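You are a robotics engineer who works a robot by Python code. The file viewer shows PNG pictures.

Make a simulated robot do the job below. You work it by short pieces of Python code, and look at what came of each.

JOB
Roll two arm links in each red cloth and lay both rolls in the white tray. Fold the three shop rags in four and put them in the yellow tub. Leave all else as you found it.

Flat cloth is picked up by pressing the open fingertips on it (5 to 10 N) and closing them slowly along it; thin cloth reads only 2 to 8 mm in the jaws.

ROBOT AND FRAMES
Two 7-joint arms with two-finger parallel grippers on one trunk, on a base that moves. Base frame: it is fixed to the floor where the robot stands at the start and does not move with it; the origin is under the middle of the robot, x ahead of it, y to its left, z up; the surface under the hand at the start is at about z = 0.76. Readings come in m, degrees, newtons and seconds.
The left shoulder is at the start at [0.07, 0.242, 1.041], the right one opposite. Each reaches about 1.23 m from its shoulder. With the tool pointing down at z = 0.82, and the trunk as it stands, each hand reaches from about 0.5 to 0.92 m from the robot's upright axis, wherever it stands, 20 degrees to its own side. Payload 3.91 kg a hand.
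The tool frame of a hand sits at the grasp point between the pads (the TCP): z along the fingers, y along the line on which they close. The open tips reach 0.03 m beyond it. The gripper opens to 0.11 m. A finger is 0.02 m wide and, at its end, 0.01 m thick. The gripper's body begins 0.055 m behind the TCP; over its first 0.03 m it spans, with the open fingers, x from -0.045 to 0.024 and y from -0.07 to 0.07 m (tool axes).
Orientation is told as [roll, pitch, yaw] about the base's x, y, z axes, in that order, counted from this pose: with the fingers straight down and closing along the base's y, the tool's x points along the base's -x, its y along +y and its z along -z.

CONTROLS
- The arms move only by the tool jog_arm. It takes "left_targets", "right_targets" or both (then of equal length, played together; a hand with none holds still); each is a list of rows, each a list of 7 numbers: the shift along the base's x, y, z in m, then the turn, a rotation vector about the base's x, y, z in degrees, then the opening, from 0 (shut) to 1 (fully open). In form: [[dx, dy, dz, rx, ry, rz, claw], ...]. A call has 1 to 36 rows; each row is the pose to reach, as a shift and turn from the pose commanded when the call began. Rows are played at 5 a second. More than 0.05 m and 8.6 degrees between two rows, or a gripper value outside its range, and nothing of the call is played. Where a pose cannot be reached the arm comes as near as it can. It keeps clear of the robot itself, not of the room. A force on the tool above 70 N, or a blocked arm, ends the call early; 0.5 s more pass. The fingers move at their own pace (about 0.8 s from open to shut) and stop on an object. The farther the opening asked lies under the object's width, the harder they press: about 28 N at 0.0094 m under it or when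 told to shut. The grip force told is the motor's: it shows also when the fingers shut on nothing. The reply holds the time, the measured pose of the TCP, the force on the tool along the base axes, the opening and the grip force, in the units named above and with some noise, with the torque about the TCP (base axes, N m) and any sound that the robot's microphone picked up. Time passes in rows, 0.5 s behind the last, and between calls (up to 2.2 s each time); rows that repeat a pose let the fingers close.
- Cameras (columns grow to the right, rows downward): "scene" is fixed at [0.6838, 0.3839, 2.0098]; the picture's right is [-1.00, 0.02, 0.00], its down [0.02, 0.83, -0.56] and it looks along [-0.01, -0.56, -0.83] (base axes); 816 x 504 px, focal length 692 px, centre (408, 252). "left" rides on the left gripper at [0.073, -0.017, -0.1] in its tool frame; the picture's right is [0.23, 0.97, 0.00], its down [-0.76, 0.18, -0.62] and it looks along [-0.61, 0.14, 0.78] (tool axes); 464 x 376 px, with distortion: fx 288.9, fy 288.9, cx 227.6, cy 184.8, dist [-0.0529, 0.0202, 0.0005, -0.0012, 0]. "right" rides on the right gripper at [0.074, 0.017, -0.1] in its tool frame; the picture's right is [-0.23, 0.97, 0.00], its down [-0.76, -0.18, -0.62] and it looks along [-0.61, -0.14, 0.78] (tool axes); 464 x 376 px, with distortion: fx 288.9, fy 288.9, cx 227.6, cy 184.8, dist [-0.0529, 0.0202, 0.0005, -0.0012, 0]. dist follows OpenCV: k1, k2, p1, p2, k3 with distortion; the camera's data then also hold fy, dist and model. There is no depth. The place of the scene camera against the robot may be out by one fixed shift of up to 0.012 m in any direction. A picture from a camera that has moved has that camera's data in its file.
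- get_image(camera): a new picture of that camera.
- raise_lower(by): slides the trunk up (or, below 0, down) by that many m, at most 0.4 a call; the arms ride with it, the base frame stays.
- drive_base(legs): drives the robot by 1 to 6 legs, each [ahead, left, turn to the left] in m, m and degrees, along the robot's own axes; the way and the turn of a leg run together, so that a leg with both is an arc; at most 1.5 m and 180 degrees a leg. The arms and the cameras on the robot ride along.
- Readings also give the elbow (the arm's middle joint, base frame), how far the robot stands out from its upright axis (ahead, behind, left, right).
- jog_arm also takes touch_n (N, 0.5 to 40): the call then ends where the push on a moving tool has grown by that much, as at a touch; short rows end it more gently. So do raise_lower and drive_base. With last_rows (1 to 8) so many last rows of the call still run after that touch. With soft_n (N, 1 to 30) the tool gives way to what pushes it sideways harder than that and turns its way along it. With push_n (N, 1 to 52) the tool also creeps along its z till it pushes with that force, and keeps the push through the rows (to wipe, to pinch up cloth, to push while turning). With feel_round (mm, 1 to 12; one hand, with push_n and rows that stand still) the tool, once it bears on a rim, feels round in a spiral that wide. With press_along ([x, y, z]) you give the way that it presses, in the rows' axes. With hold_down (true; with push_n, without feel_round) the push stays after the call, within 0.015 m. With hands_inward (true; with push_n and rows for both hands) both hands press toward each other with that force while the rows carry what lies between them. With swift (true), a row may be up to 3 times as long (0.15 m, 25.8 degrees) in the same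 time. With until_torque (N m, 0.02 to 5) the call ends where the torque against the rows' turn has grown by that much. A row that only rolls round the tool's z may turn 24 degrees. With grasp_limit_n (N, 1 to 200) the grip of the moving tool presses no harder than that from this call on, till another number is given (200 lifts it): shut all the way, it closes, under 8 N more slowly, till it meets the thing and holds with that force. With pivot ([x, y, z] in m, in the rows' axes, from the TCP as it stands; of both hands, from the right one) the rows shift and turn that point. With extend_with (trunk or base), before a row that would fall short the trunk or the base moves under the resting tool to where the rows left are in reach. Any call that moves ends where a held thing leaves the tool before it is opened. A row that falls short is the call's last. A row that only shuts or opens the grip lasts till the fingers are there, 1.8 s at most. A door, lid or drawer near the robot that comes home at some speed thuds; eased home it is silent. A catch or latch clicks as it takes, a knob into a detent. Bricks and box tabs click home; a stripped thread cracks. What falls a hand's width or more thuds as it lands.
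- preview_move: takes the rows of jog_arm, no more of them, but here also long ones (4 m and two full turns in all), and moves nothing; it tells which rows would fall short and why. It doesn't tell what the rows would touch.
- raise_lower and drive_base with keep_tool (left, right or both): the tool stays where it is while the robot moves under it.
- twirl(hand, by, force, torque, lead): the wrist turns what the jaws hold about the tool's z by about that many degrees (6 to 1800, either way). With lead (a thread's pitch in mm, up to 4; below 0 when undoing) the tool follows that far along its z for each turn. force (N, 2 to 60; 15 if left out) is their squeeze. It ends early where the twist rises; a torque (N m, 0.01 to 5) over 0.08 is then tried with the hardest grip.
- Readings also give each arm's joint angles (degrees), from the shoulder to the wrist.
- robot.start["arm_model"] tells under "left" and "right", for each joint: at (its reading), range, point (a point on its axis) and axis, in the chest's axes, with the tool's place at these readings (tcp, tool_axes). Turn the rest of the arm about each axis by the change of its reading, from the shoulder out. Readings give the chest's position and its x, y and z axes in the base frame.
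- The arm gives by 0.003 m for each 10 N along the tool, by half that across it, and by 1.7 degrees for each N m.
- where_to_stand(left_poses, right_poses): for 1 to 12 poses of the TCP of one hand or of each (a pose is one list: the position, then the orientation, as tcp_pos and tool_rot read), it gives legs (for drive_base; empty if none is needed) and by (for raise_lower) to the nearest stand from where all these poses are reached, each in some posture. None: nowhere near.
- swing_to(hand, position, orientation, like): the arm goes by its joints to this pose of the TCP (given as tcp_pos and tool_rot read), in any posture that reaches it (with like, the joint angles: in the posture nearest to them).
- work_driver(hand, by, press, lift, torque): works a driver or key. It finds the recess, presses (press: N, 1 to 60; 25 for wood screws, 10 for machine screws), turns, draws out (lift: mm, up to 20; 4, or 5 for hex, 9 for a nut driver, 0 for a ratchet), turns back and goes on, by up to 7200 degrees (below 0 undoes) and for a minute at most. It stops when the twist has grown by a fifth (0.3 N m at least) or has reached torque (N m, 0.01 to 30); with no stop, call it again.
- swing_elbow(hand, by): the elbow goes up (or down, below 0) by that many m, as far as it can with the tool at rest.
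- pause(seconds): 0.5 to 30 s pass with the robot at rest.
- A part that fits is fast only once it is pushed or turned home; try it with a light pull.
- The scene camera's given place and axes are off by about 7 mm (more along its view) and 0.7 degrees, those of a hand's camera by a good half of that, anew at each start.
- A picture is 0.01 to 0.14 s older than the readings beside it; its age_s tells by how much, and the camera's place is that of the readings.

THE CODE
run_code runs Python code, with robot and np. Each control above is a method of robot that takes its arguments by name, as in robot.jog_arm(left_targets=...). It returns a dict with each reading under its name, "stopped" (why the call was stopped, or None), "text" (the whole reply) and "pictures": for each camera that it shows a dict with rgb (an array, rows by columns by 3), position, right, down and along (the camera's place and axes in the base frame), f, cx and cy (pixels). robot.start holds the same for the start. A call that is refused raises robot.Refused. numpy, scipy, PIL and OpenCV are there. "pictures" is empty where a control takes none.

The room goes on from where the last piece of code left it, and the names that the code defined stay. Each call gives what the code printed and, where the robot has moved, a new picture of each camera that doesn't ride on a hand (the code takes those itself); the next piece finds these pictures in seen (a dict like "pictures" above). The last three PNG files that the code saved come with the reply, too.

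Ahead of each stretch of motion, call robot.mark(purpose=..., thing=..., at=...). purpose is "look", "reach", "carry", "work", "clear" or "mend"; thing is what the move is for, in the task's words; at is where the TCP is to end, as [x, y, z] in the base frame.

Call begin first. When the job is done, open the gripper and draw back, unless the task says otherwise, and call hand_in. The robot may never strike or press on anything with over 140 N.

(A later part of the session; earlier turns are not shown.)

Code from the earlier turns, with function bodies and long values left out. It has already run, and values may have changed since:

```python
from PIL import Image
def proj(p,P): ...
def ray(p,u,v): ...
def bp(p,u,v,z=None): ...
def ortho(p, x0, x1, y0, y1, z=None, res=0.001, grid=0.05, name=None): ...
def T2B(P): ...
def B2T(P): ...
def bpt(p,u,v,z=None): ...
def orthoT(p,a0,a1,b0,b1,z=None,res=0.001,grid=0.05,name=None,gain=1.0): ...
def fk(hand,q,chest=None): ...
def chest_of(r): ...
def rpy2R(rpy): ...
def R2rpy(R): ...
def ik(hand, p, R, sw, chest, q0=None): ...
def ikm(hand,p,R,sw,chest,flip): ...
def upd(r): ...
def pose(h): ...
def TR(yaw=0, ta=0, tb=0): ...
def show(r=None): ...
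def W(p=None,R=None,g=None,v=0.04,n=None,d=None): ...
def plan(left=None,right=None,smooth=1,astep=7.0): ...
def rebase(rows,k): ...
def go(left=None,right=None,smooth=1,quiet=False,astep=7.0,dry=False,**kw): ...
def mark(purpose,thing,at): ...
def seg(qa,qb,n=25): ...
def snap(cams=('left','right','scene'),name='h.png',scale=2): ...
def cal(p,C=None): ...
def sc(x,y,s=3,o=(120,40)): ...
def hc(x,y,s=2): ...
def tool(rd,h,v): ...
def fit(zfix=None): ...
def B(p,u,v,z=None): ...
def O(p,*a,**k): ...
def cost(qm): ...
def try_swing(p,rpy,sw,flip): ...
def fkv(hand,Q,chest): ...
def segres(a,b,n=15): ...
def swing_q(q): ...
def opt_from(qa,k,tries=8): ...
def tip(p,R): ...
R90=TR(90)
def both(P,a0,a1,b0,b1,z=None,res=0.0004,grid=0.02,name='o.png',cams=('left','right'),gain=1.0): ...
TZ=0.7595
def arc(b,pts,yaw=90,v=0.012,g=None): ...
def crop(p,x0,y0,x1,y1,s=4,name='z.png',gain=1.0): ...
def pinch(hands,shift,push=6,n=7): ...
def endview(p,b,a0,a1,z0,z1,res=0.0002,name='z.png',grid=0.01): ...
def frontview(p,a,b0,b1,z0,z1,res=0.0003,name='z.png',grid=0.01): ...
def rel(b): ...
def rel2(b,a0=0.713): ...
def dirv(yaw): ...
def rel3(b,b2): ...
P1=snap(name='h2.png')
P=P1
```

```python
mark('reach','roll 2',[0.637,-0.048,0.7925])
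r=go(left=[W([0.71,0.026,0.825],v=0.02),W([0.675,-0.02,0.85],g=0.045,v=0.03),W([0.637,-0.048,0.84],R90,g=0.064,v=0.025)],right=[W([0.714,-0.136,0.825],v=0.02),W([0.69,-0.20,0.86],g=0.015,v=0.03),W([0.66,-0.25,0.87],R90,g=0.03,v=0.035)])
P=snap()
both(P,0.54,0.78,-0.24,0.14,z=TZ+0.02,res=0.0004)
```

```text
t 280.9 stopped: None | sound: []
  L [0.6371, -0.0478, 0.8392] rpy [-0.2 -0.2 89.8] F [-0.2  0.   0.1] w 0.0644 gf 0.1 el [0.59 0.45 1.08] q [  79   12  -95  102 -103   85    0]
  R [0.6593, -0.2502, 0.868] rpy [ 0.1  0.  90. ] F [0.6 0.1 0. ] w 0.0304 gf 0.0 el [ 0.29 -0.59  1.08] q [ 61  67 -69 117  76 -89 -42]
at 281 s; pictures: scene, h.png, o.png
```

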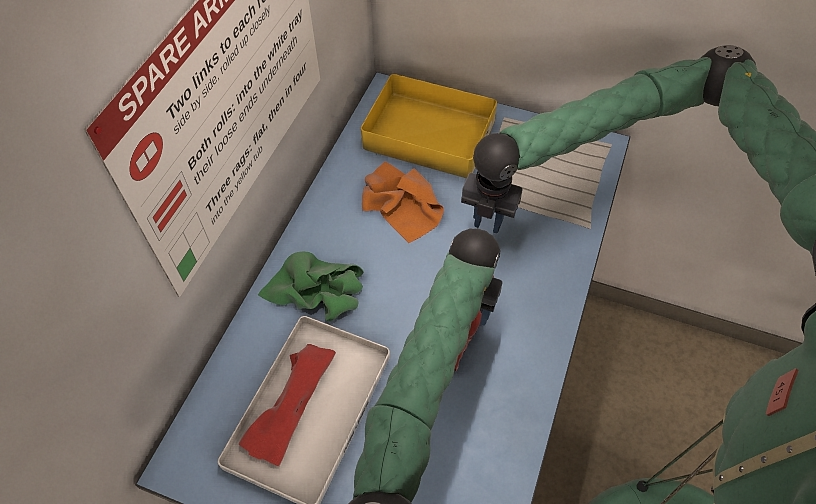

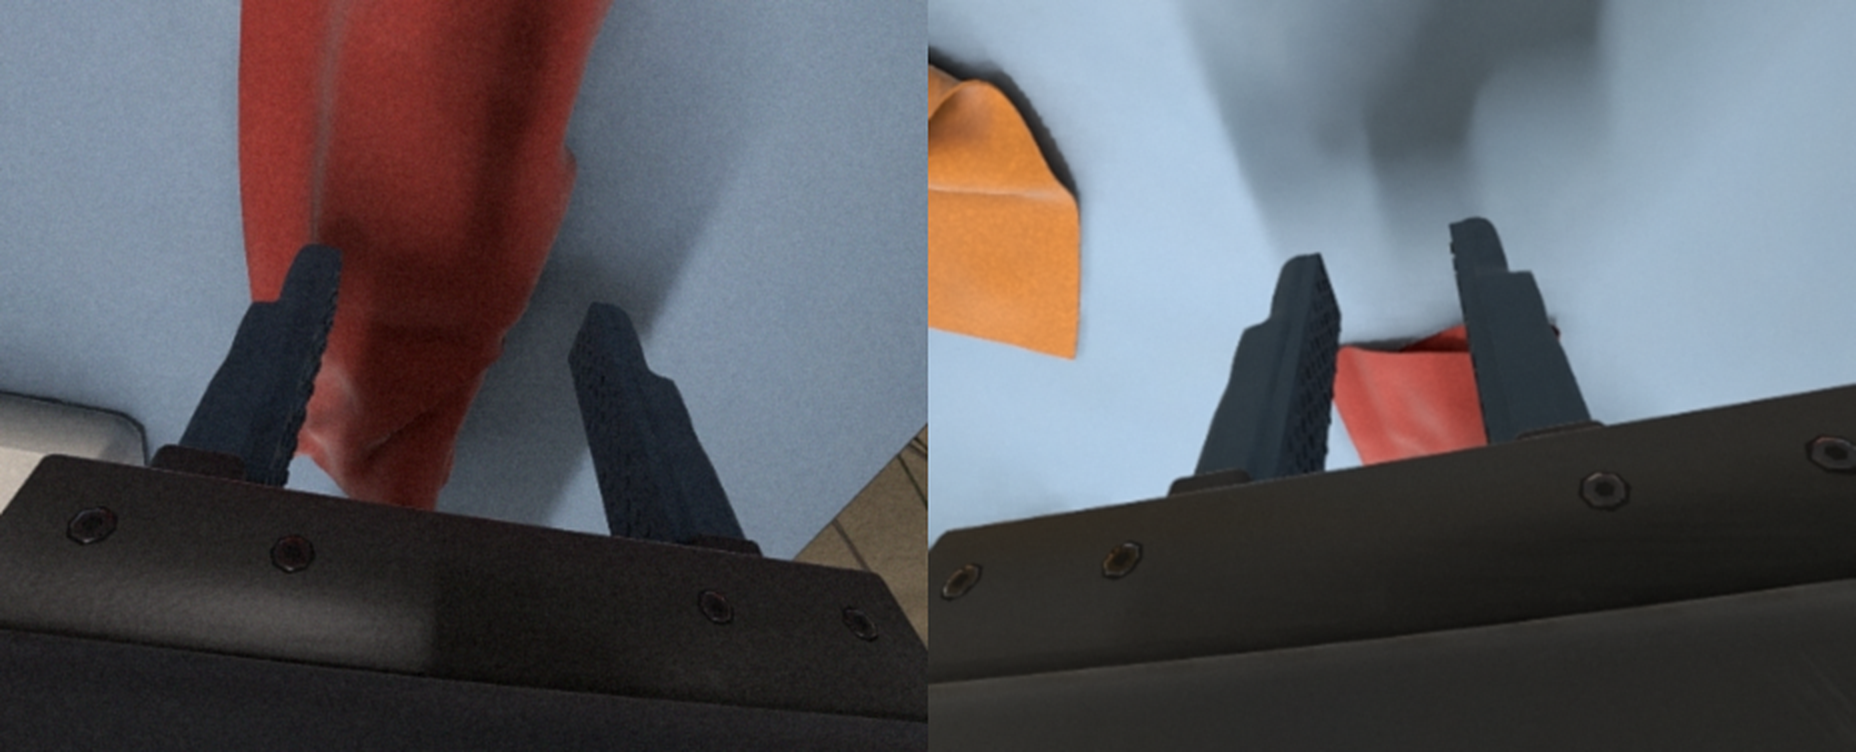

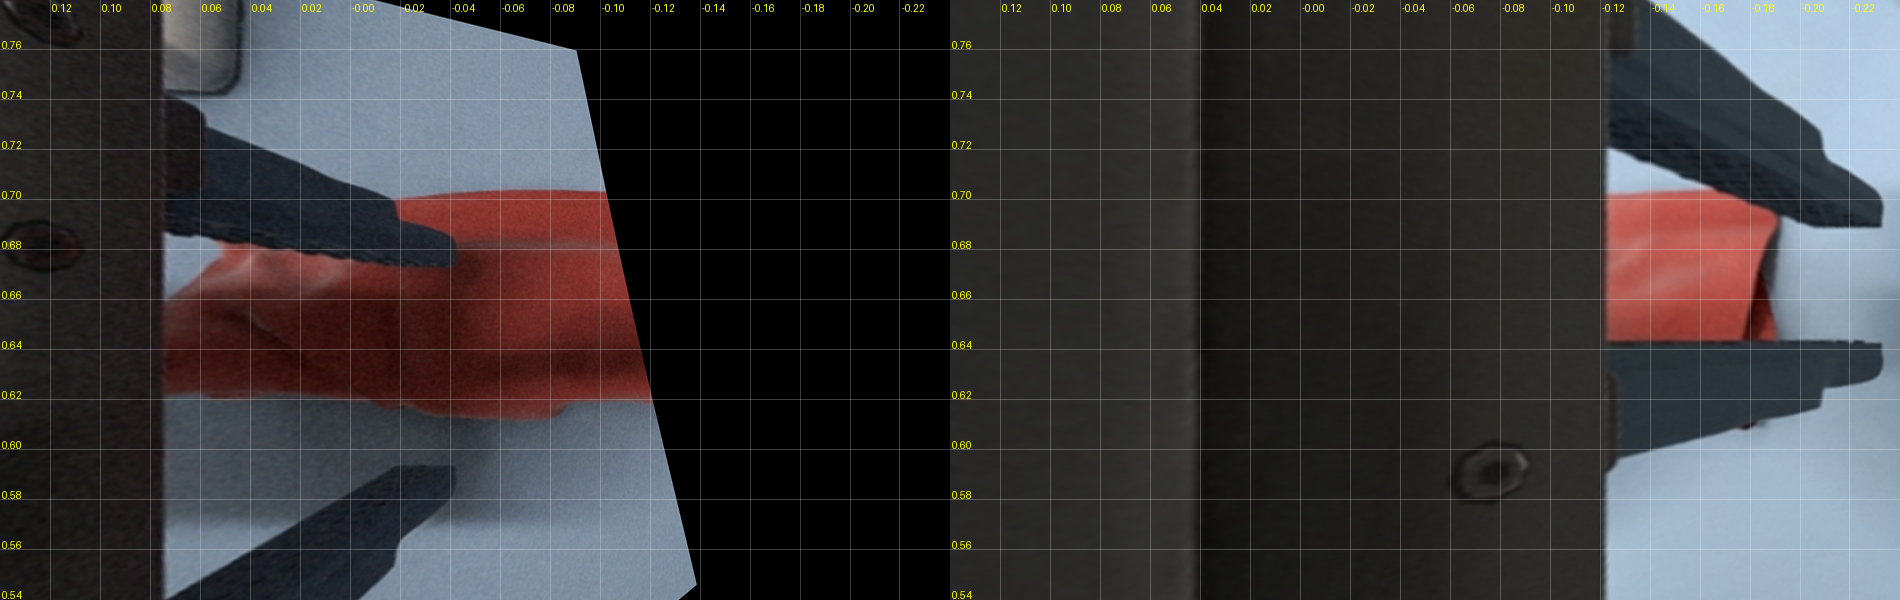

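```python
r=go(left=[W([0.638,-0.048,0.815],v=0.02)],quiet=True,smooth=0)
r=go(left=[W([0.638,-0.048,0.7915],v=0.005)],smooth=0,touch_n=4)
Pa=snap(cams=('left',),name=None)
if B2T(r['left_tcp_pos'])[2]<0.797:
    r=go(left=[W(d=[0.004,0,0],g=0.0,n=9),W(n=3)],smooth=0,grasp_limit_n=10)
Pb=snap(cams=('left',),name=None)
im=np.hstack([Pa['left']['rgb'],Pb['left']['rgb']]); Image.fromarray(np.clip(im*1.4,0,255).astype(np.uint8)).resize((im.shape[1]*2,im.shape[0]*2),Image.LANCZOS).save('h.png')
print(B2T(r['left_torque']))
```

```text
t 283.2 stopped: None | sound: []
  L [0.6382, -0.0476, 0.7919] rpy [-0.3 -0.2 89.9] F [-0.1 -0.   1.1] w 0.0644 gf 0.2 el [0.59 0.45 1.06] q [  76   12  -97  100 -106   83    0]
  R [0.6598, -0.2501, 0.8685] rpy [ 0.1  0.1 90. ] F [0.6 0.2 0. ] w 0.0304 gf 0.0 el [ 0.29 -0.59  1.08] q [ 61  67 -69 117  76 -89 -42]
t 287.4 stopped: None | sound: []
  L [0.6421, -0.0475, 0.7928] rpy [-0.2 -0.2 90. ] F [-0.8  0.1  4.3] w 0.0386 gf 11.4 el [0.59 0.45 1.06] q [  76   12  -97   99 -106   83   -1]
  R [0.6598, -0.2501, 0.8684] rpy [ 0.1  0.1 90. ] F [0.5 0.3 0. ] w 0.0304 gf 0.0 el [ 0.29 -0.59  1.08] q [ 61  67 -69 117  76 -89 -42]
[-0.026 -0.15   0.05 ]
at 288 s; pictures: scene, h.png
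```

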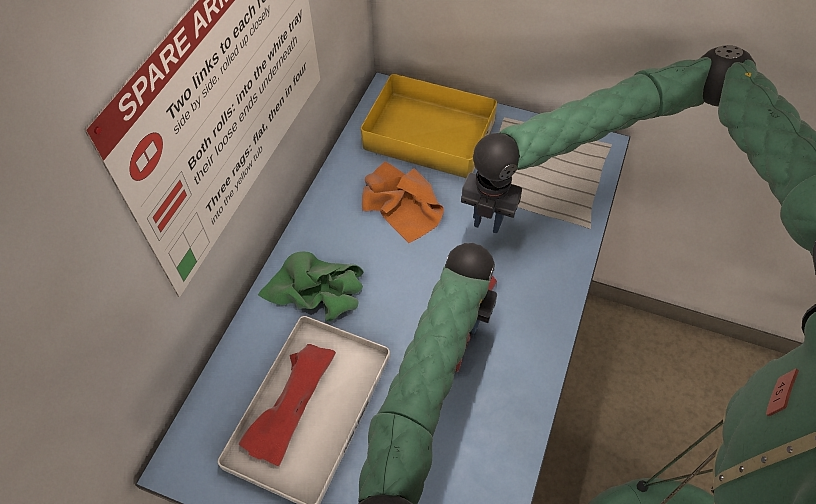

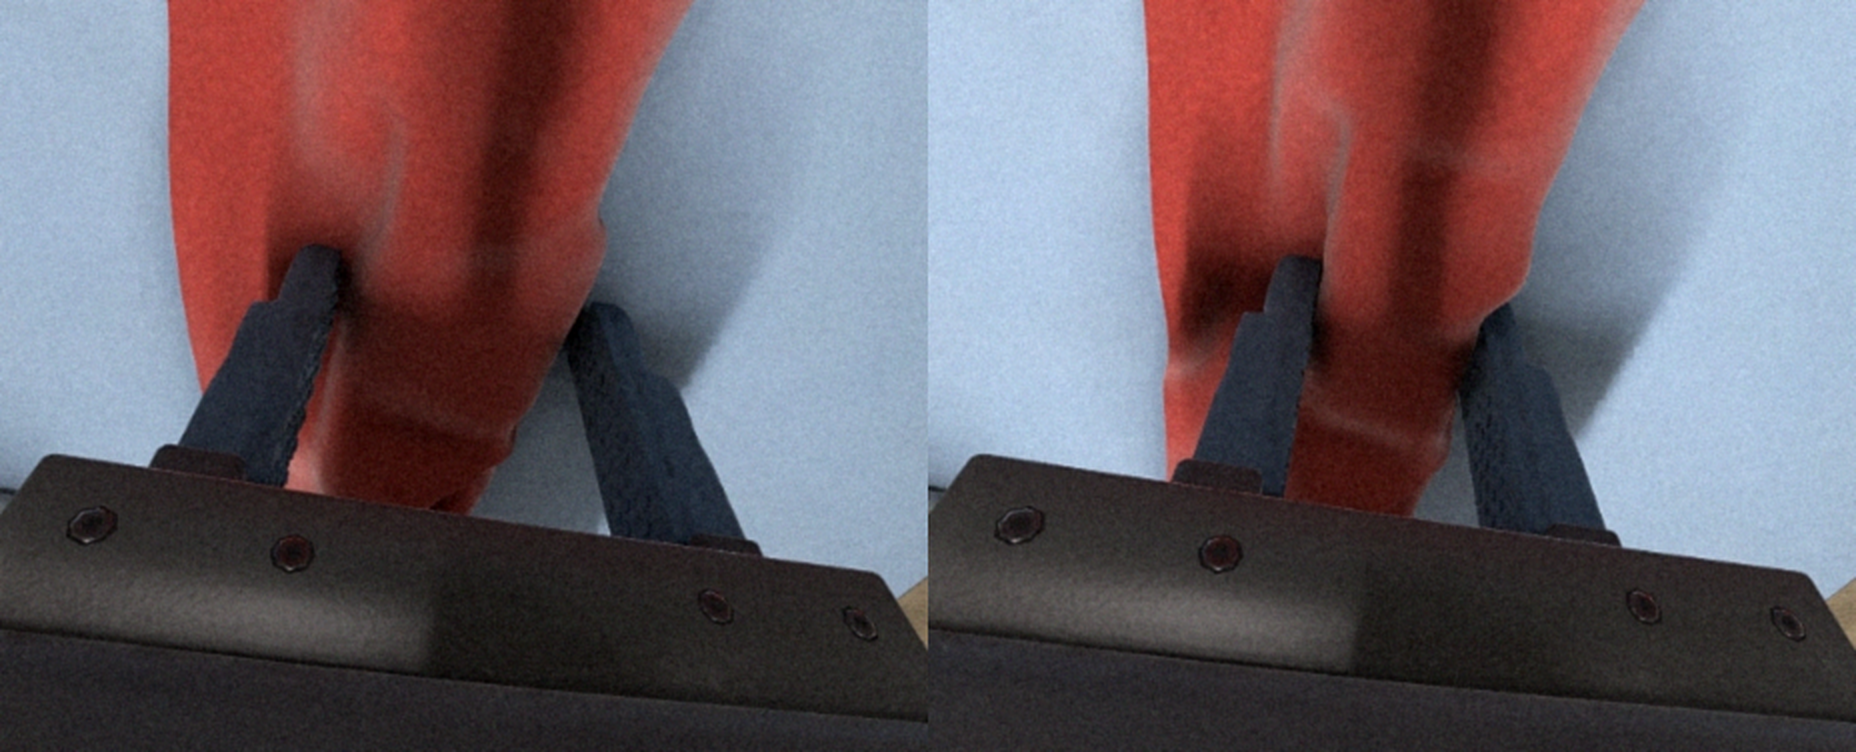

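```python
mark('carry','roll 2 to the white tray',[0.818,0.232,0.797])
r=go(left=[W(d=[0,0,0.012],v=0.003)],smooth=0)
Pc=snap(cams=('left',),name=None); print(B2T(r['left_torque']))
im=np.hstack([Pb['left']['rgb'],Pc['left']['rgb']]); Image.fromarray(np.clip(im*1.4,0,255).astype(np.uint8)).resize((im.shape[1]*2,im.shape[0]*2),Image.LANCZOS).save('h.png')
```

```text
t 289.5 stopped: None | sound: []
  L [0.6428, -0.0474, 0.8034] rpy [-0.  -0.2 89.9] F [-0.2  0.   0. ] w 0.0218 gf 1.3 el [0.59 0.45 1.07] q [  77   12  -96  100 -105   84   -1]
  R [0.6597, -0.25, 0.8686] rpy [ 0.1  0.1 89.9] F [0.3 0.2 0. ] w 0.0304 gf 0.0 el [ 0.29 -0.59  1.08] q [ 61  67 -69 117  76 -89 -42]
[-0.015 -0.017  0.   ]
at 290 s; pictures: scene, h.png
```

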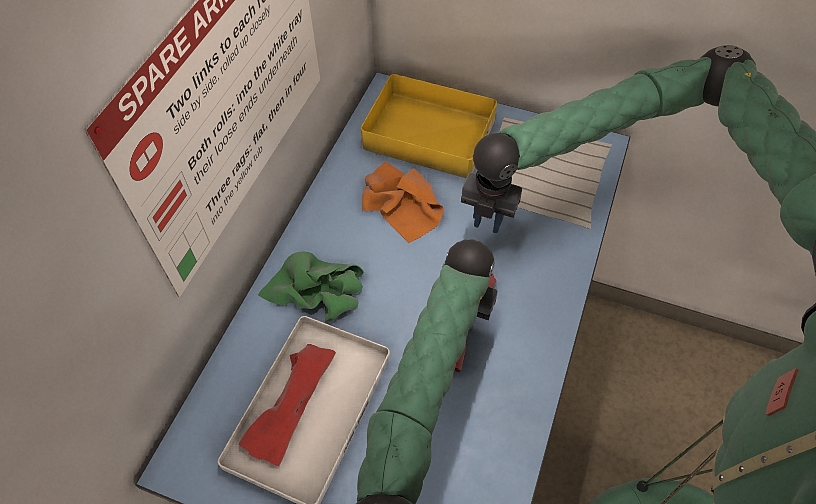

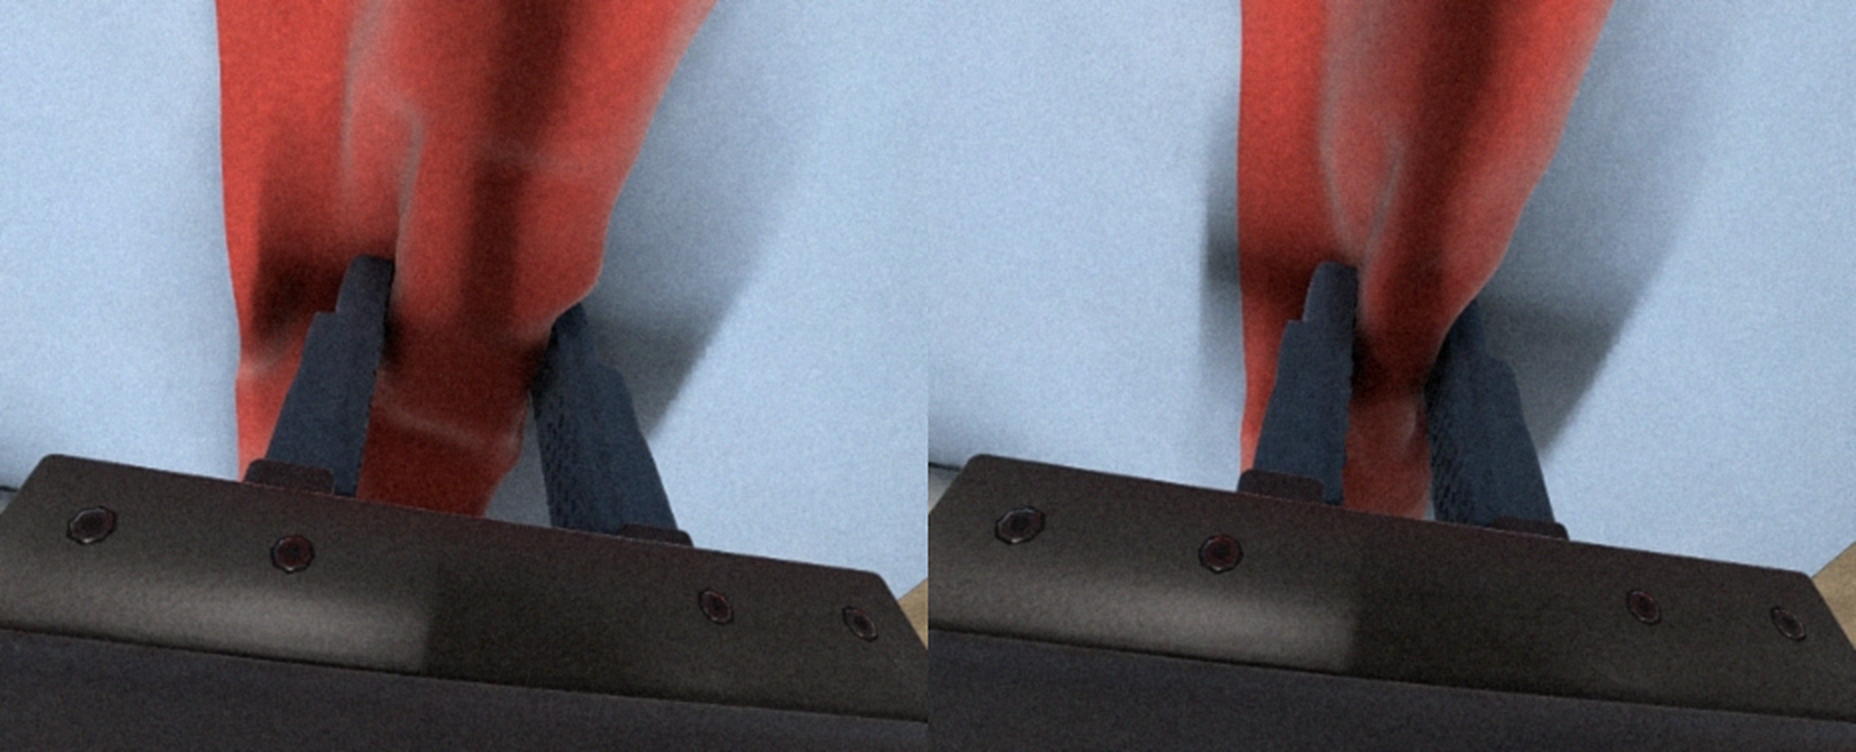

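```python
r=upd(robot.pause(seconds=1.0)); show(); print(B2T(r['left_torque']))
P=snap()
crop(P['scene'],415,255,520,390,8,'z.png',1.3)
```

```text
t 291.1 stopped: None | sound: []
  L [0.6423, -0.0478, 0.8037] rpy [ 0.1 -0.3 89.9] F [-0.   0.1 -0.1] w 0.0191 gf 7.9 el [0.59 0.45 1.07] q [  77   12  -96  100 -105   84   -1]
  R [0.6598, -0.2501, 0.8684] rpy [ 0.1  0.1 90. ] F [0.3 0.2 0. ] w 0.0304 gf 0.0 el [ 0.29 -0.59  1.08] q [ 61  67 -69 117  76 -89 -42]
[-0.024 -0.02   0.   ]
at 291 s; pictures: scene, h.png, z.png
```

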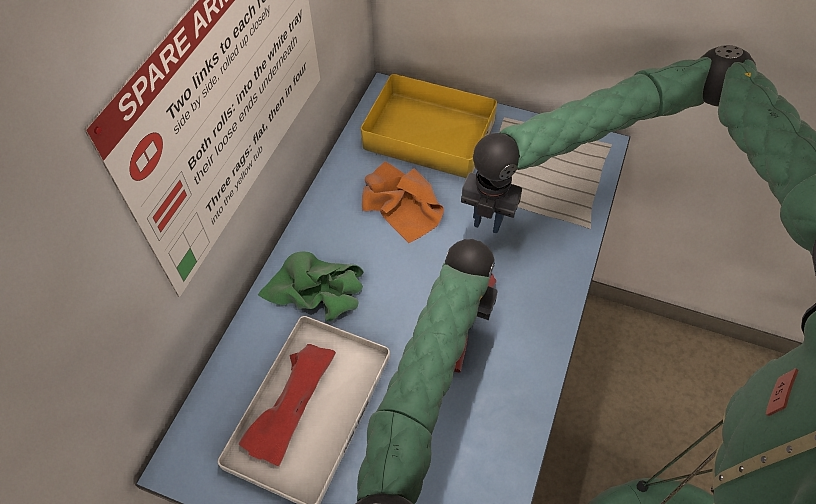

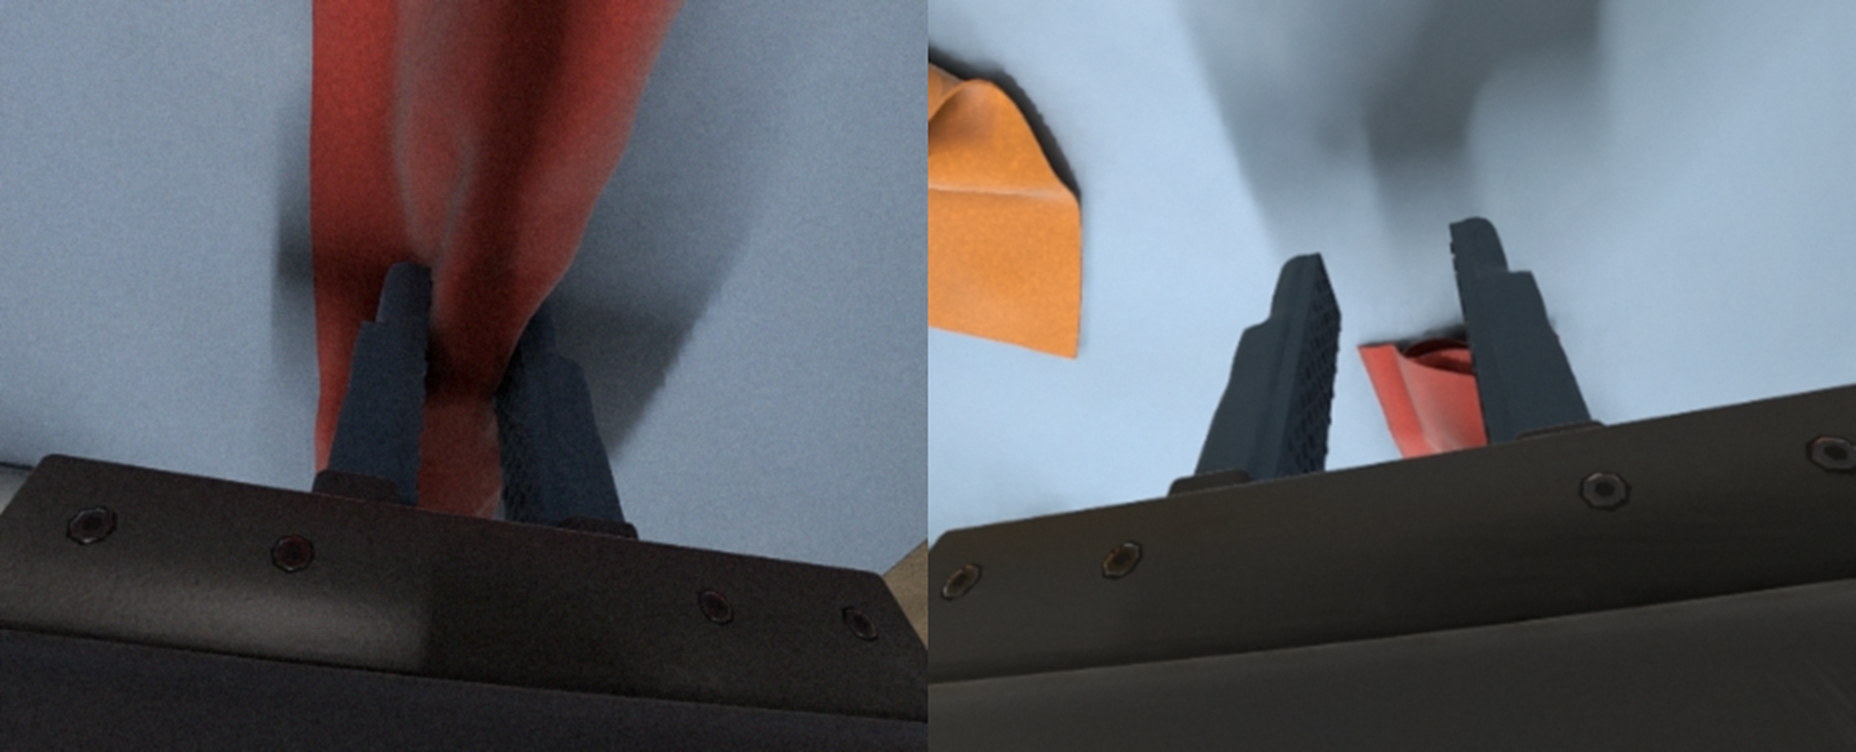

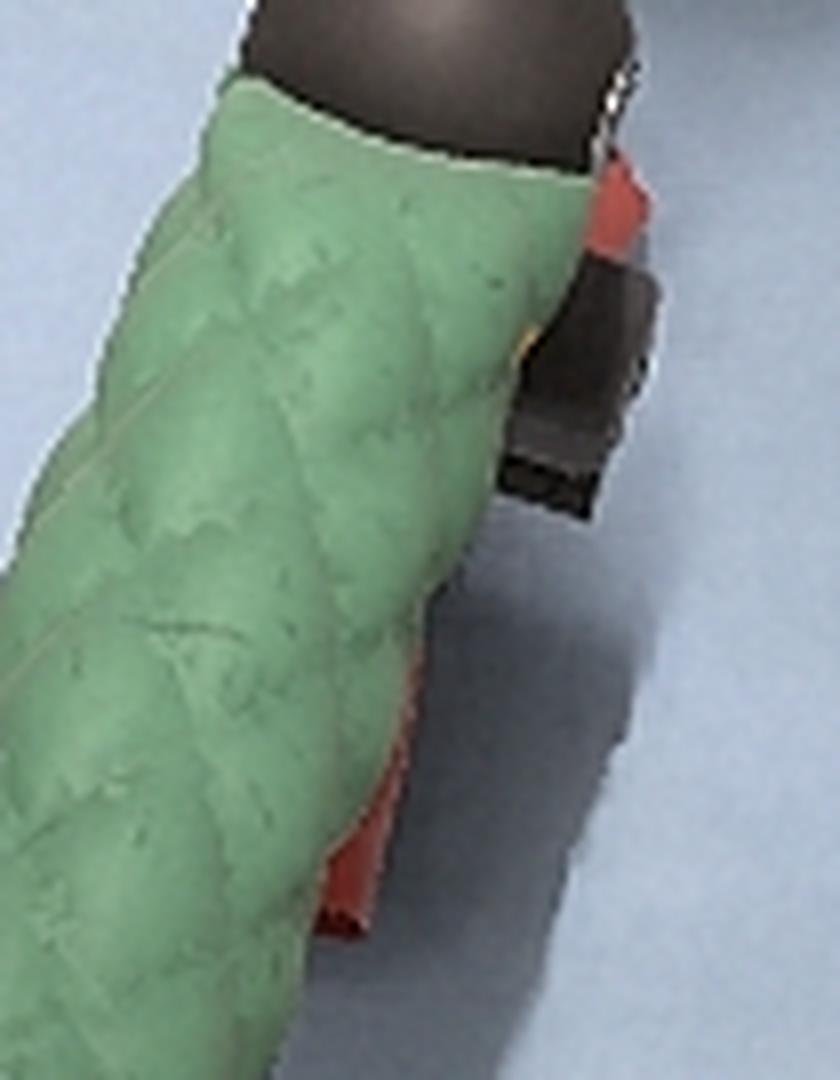

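```python
r=go(left=[W(d=[0,0,0.001],n=3),W(d=[0,0,0.012],v=0.004),W(d=[0.004,0.008,0.03],v=0.01),W(n=3)],smooth=1,grasp_limit_n=16)
print(B2T(r['left_torque']))
P=snap()
crop(P['scene'],405,245,520,390,8,'z.png',1.3)
```

```text
t 293.9 stopped: None | sound: []
  L [0.6467, -0.0391, 0.8465] rpy [-0.1 -0.4 89.9] F [-0.1 -0.1 -0.7] w 0.0191 gf 16.6 el [0.59 0.46 1.09] q [  79   13  -94  101 -102   86   -1]
  R [0.6598, -0.2501, 0.8684] rpy [ 0.1  0.1 90. ] F [ 0.5  0.3 -0.1] w 0.0304 gf 0.0 el [ 0.29 -0.59  1.08] q [ 61  67 -69 117  76 -89 -42]
[ 0.009  0.004 -0.01 ]
at 294 s; pictures: scene, h.png, z.png
```

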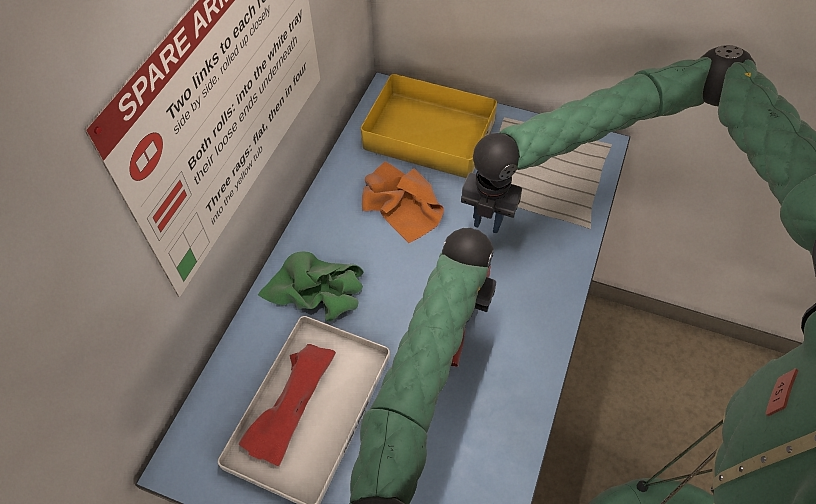

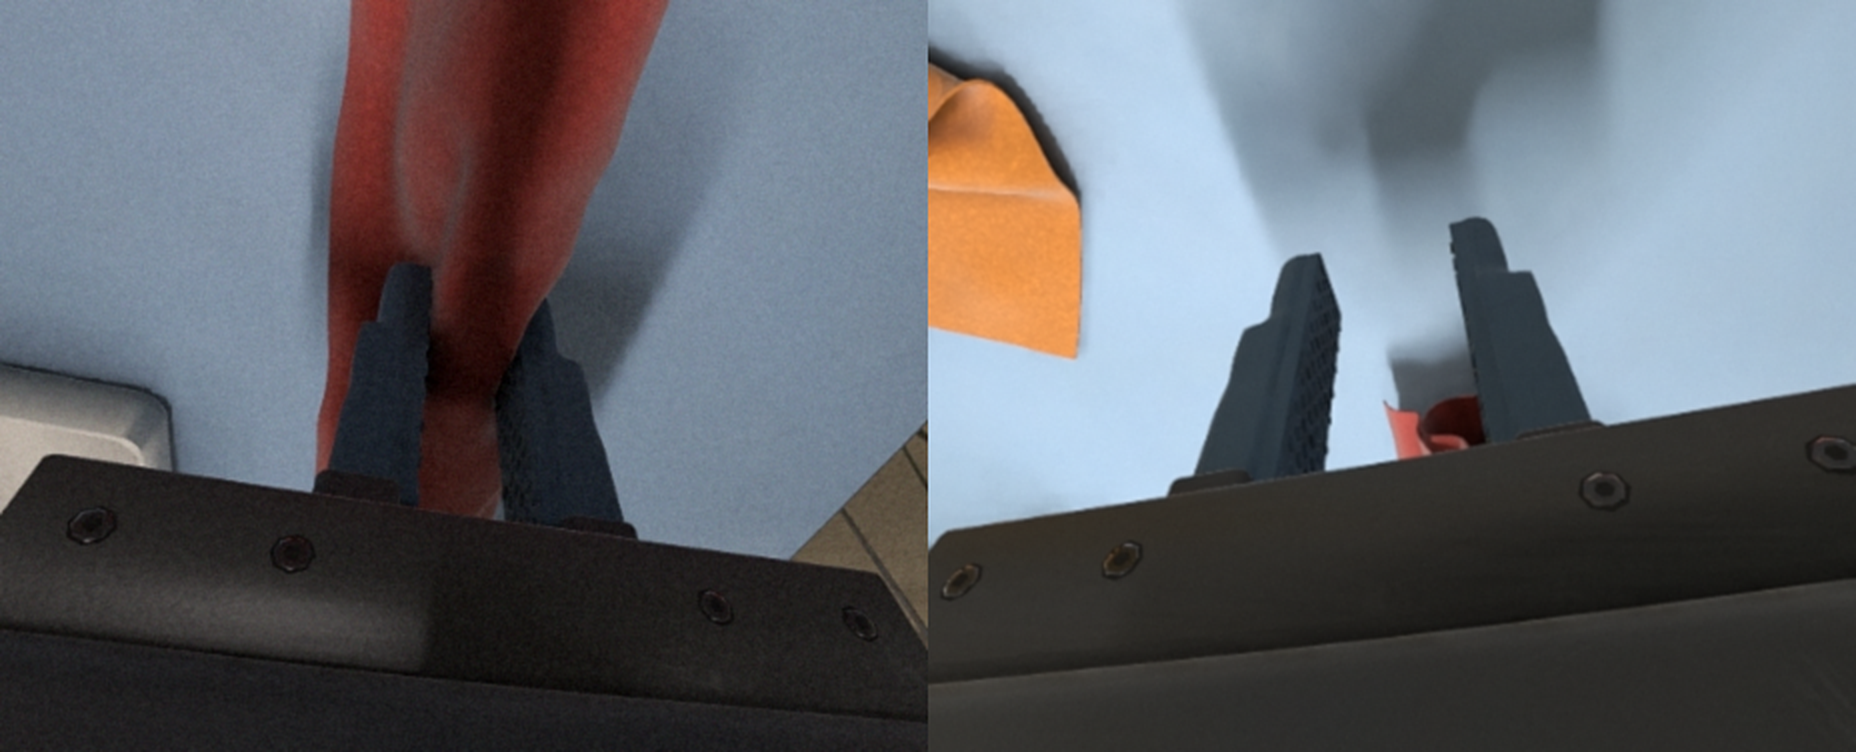

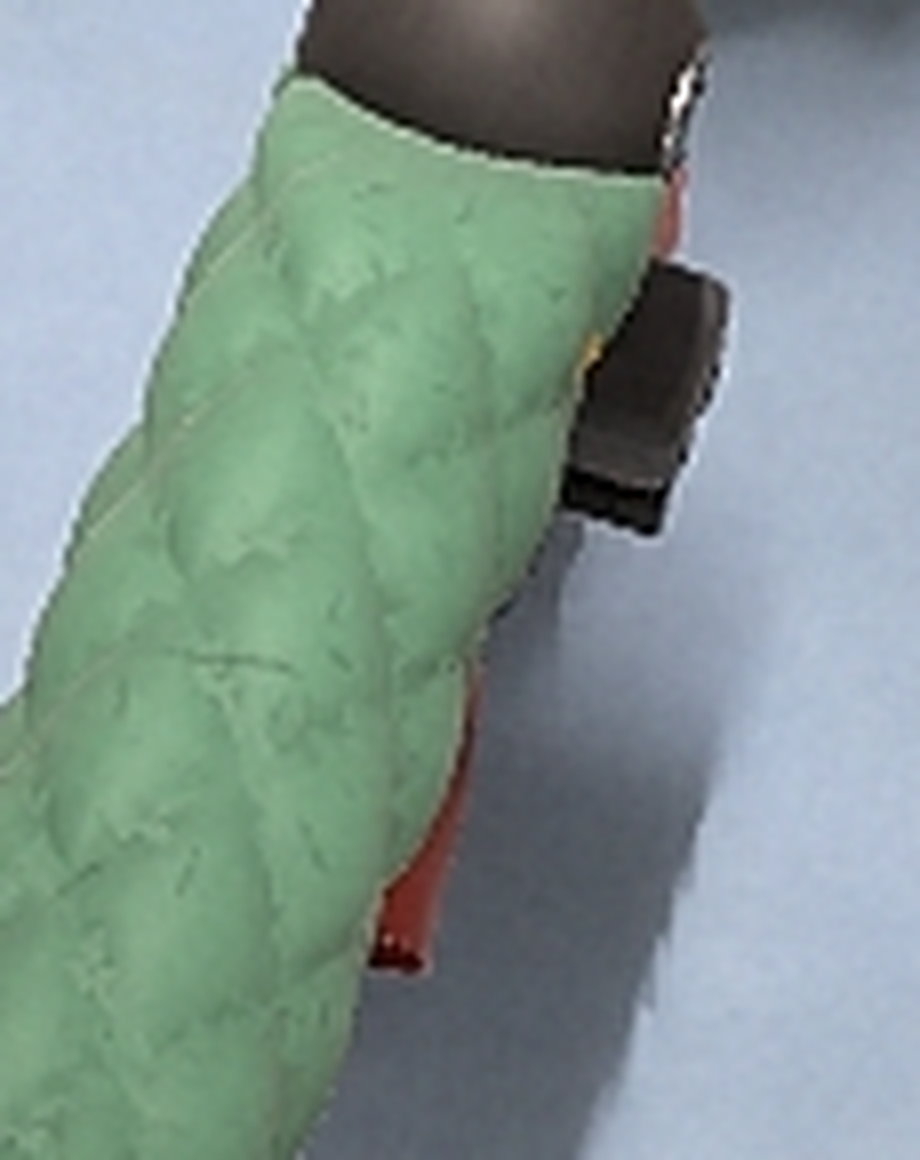

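```python
pc=cal(P['right'])
def atb(p,u,v,b):
    o=B2T(np.array(cal(p)['position'])); q=B(p,u,v,TZ); 
    q=np.array(q); 
    if len(q)==2: q=np.r_[q,TZ]
    t=(b-o[1])/(q[1]-o[1]); x=o+t*(q-o); return np.array([x[0],x[1],x[2]-TZ])
for nm,xy in [('corner',(1385,403)),('valley',(1418,415)),('tube top',(1450,402)),('shadow',(1390,358))]:
    print(nm,[atb(P['right'],*hc(*xy),b).round(4) for b in (-0.168,-0.173,-0.178)])
crop(P['right'],200,150,320,240,10,'z.png',1.0)
print(B2T(np.array(pc['position'])))
```

```text
corner [array([ 0.681, -0.168,  0.032]), array([ 0.68 , -0.173,  0.038]), array([ 0.679, -0.178,  0.044])]
valley [array([ 0.668, -0.168,  0.043]), array([ 0.667, -0.173,  0.048]), array([ 0.667, -0.178,  0.053])]
tube top [array([ 0.655, -0.168,  0.038]), array([ 0.655, -0.173,  0.044]), array([ 0.655, -0.178,  0.05 ])]
shadow [array([ 0.679, -0.168,  0.003]), array([ 0.678, -0.173,  0.01 ]), array([ 0.677, -0.178,  0.016])]
[ 0.645 -0.318  0.966]
at 294 s; pictures: z.png
```

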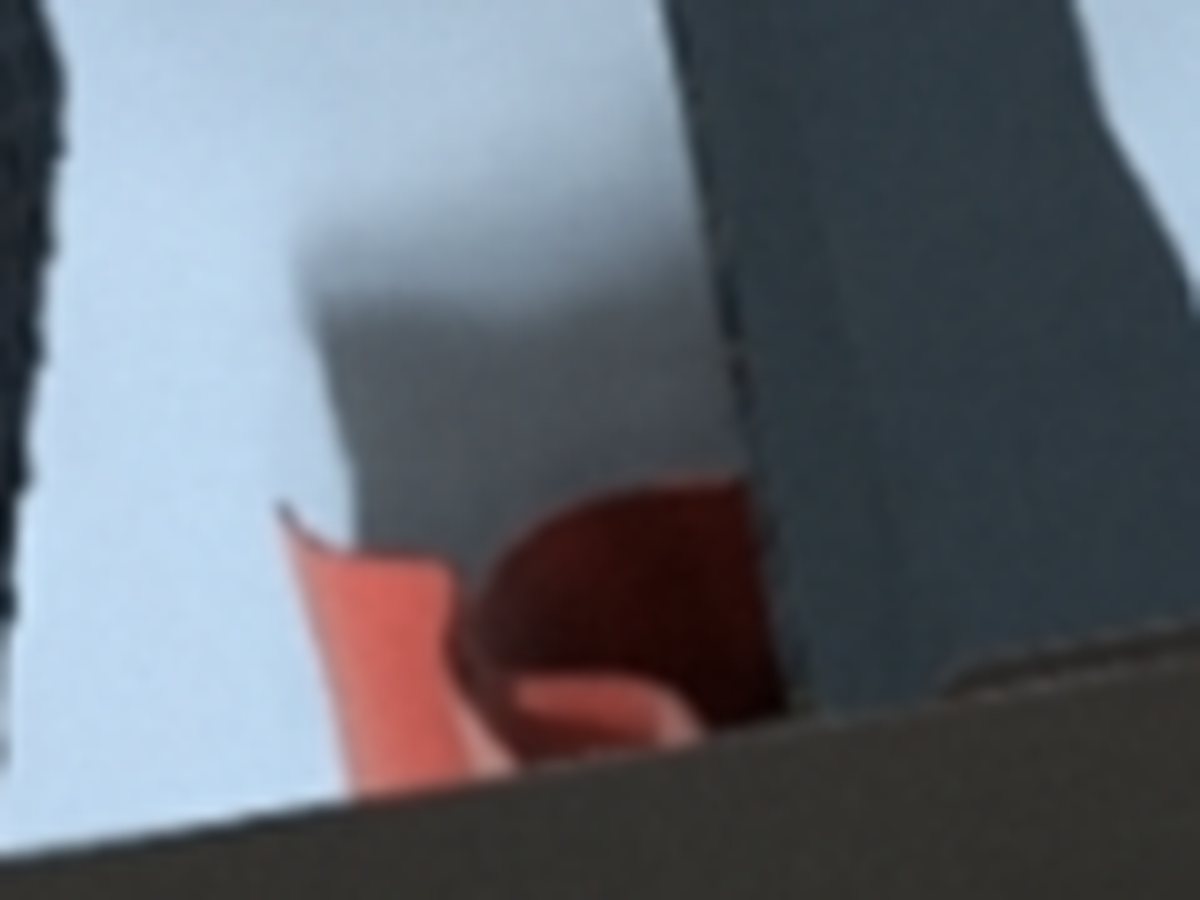

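```python
Rt=TR(90,-40)
r=go(left=[W(tip([0.67,0.06,TZ+0.078],TR(90,-12)),TR(90,-12),v=0.03),W(tip([0.70,0.20,TZ+0.078],TR(90,-34)),TR(90,-34),v=0.035),W(tip([0.728,0.233,TZ+0.068],Rt),Rt,v=0.02),W(n=2)])
print(B2T(r['left_torque']))
P=snap()
crop(P['scene'],270,330,440,504,6,'z.png',1.2)
```

```text
t 297.0 stopped: None | sound: []
  L [0.7469, 0.2324, 0.8509] rpy [39.9 -0.2 90.3] F [-0.2 -0.4 -0.3] w 0.0191 gf 16.0 el [0.55 0.61 1.1 ] q [ 79  30 -93  84 -67 103 -34]
  R [0.6599, -0.2501, 0.8685] rpy [ 0.1  0.1 90. ] F [0.3 0.2 0. ] w 0.0304 gf 0.0 el [ 0.29 -0.59  1.09] q [ 62  67 -71 117  77 -88 -42]
[ 0.061 -0.019 -0.03 ]
at 297 s; pictures: scene, h.png, z.png
```

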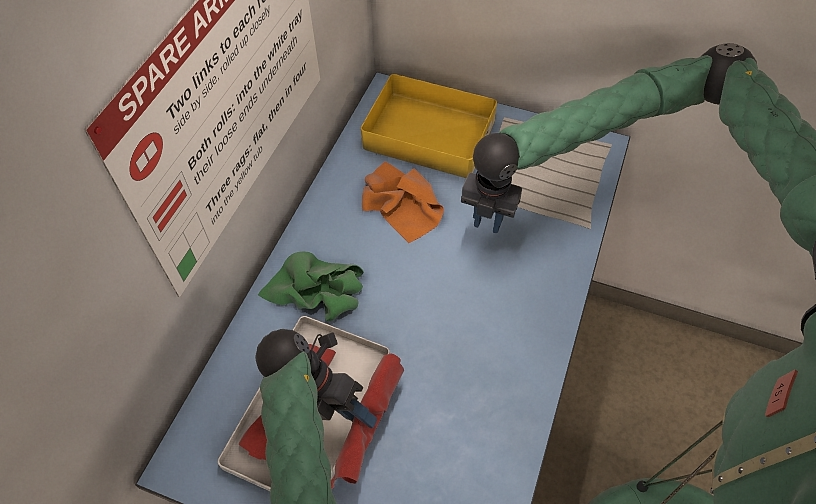

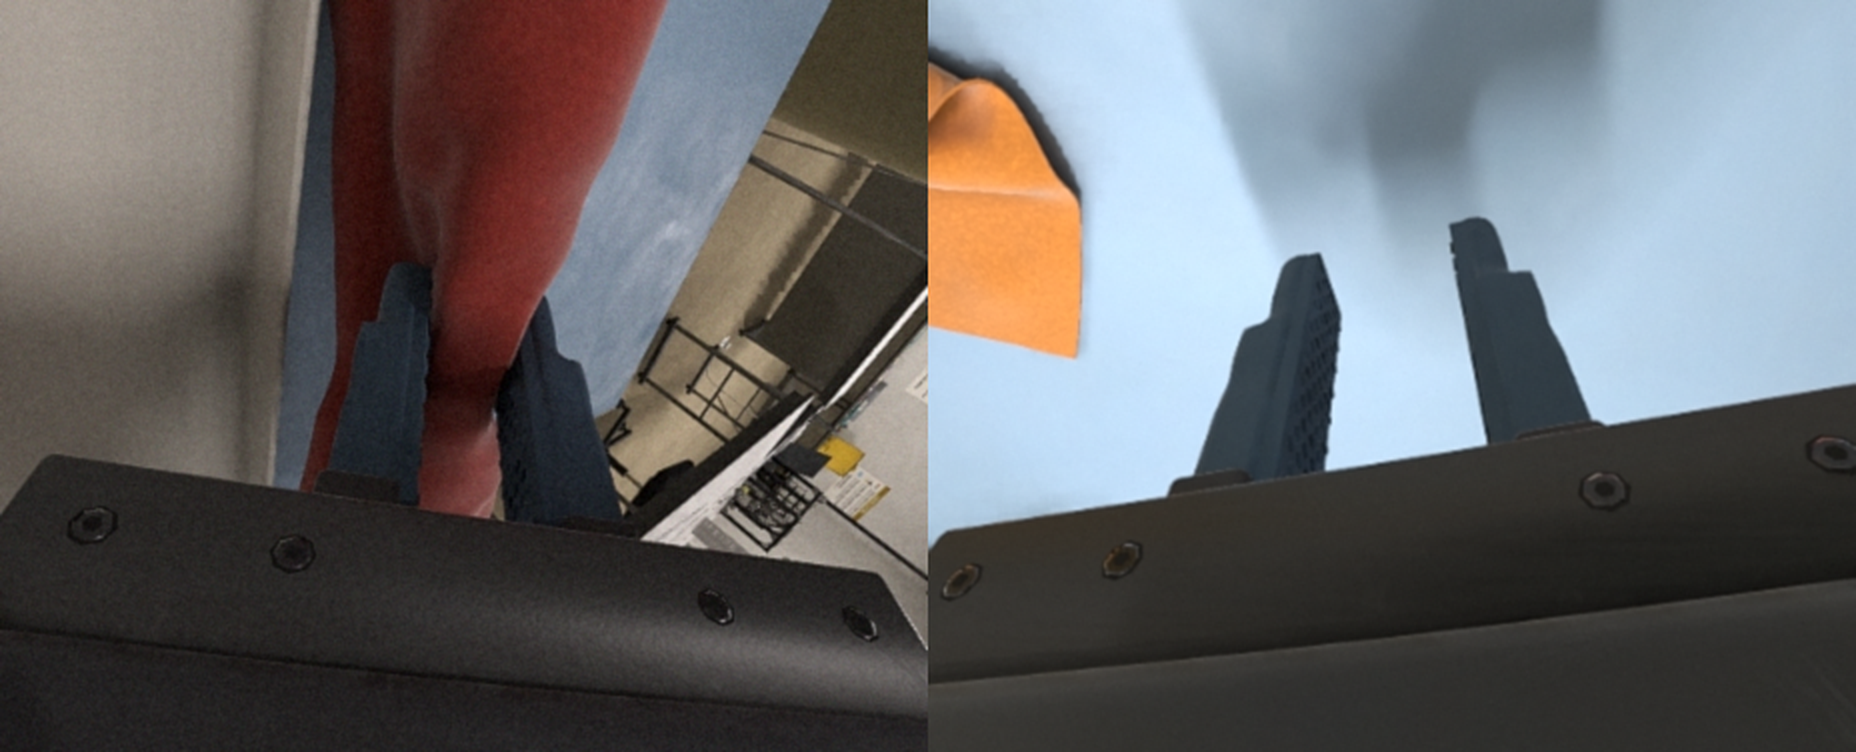

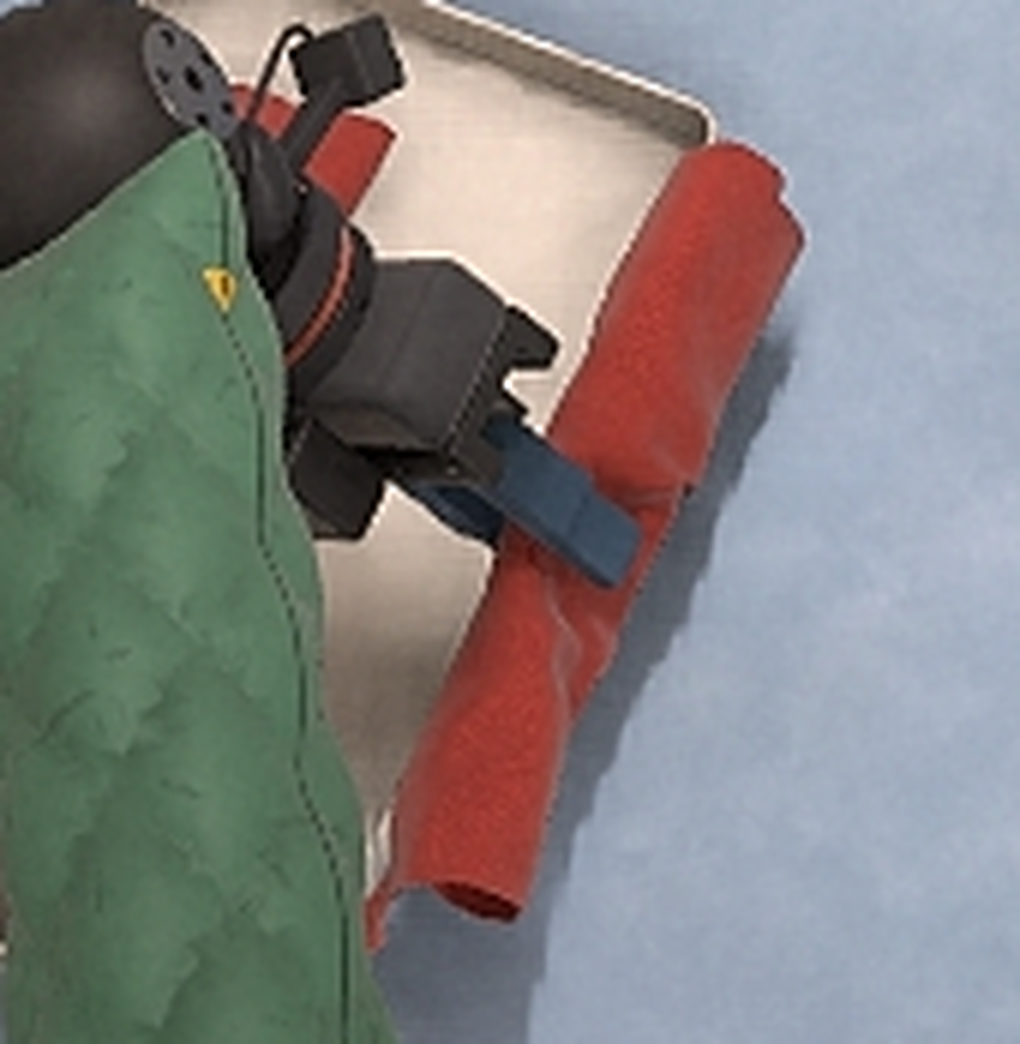

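```python
print('left corner',[atb(P['scene'],332,487.5,b).round(4) for b in (0.345,0.35,0.355,0.36)])
print('tube left end low',[atb(P['scene'],270+505/6,330+920/6,b).round(4) for b in (0.33,0.34,0.35)])
o=B2T(np.array(cal(P['left'])['position'])); print('cam',o-[0,0,TZ])
pT,RT_=pose('left'); Fp=pT+0.03*RT_[:,2]; print('F',Fp-[0,0,TZ])
for xy in [(333,10),(333,150),(336,300),(318,420),(303,485)]:
    q=np.array(B(P['left'],*hc(*xy),TZ)); 
    if len(q)==2: q=np.r_[q,TZ]
    out=[]
    for z in (0.025,0.035,0.045):
        t=(TZ+z-o[2])/(q[2]-o[2]); x=o+t*(q-o); out.append((round(x[0],4),round(x[1],3),z))
    print(xy,out)
for xy in [(315,10),(285,300),(272,470)]:
    print('rim',np.round(B(P['left'],*hc(*xy),TZ+0.026),4))
```

```text
left corner [array([ 0.755,  0.345, -0.   ]), array([0.75 , 0.35 , 0.023]), array([0.745, 0.355, 0.046]), array([0.74 , 0.36 , 0.069])]
tube left end low [array([0.716, 0.33 , 0.025]), array([0.708, 0.34 , 0.068]), array([0.701, 0.35 , 0.111])]
cam [0.826 0.152 0.154]
F [0.728 0.232 0.068]
(333, 10) [(np.float64(0.749), np.float64(0.174), 0.025), (np.float64(0.7549), np.float64(0.172), 0.035), (np.float64(0.7609), np.float64(0.171), 0.045)]
(333, 150) [(np.float64(0.7452), np.float64(0.206), 0.025), (np.float64(0.7514), np.float64(0.202), 0.035), (np.float64(0.7577), np.float64(0.198), 0.045)]
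(336, 300) [(np.float64(0.7386), np.float64(0.254), 0.025), (np.float64(0.7454), np.float64(0.246), 0.035), (np.float64(0.7521), np.float64(0.238), 0.045)]
(318, 420) [(np.float64(0.7402), np.float64(0.307), 0.025), (np.float64(0.7468), np.float64(0.295), 0.035), (np.float64(0.7534), np.float64(0.283), 0.045)]
(303, 485) [(np.float64(0.7438), np.float64(0.342), 0.025), (np.float64(0.7502), np.float64(0.327), 0.035), (np.float64(0.7565), np.float64(0.313), 0.045)]
rim [0.754 0.174 0.785]
rim [0.757 0.249 0.785]
rim [0.758 0.324 0.785]
at 297 s; pictures: none, as the robot has not moved
```

```python
pts=[(0.731,0.056),(0.735,0.047),(0.746,0.048),(0.759,0.051),(0.772,0.043),(0.785,0.033),(0.797,0.028)]
r=go(left=[W(tip([a,0.233,TZ+z],Rt),Rt,v=0.007) for a,z in pts],smooth=0)
P=snap()
crop(P['scene'],250,330,420,504,6,'z.png',1.2)
```

```text
t 300.6 stopped: None | sound: []
  L [0.816, 0.2333, 0.8099] rpy [39.9  0.2 89.8] F [-0.1 -0.  -0.3] w 0.0191 gf 16.1 el [0.56 0.56 1.08] q [ 77  24 -94  69 -70 105 -43]
  R [0.66, -0.25, 0.8684] rpy [ 0.1  0.1 90. ] F [0.4 0.4 0. ] w 0.0304 gf 0.0 el [ 0.29 -0.59  1.09] q [ 62  67 -71 117  77 -88 -42]
at 301 s; pictures: scene, h.png, z.png
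```

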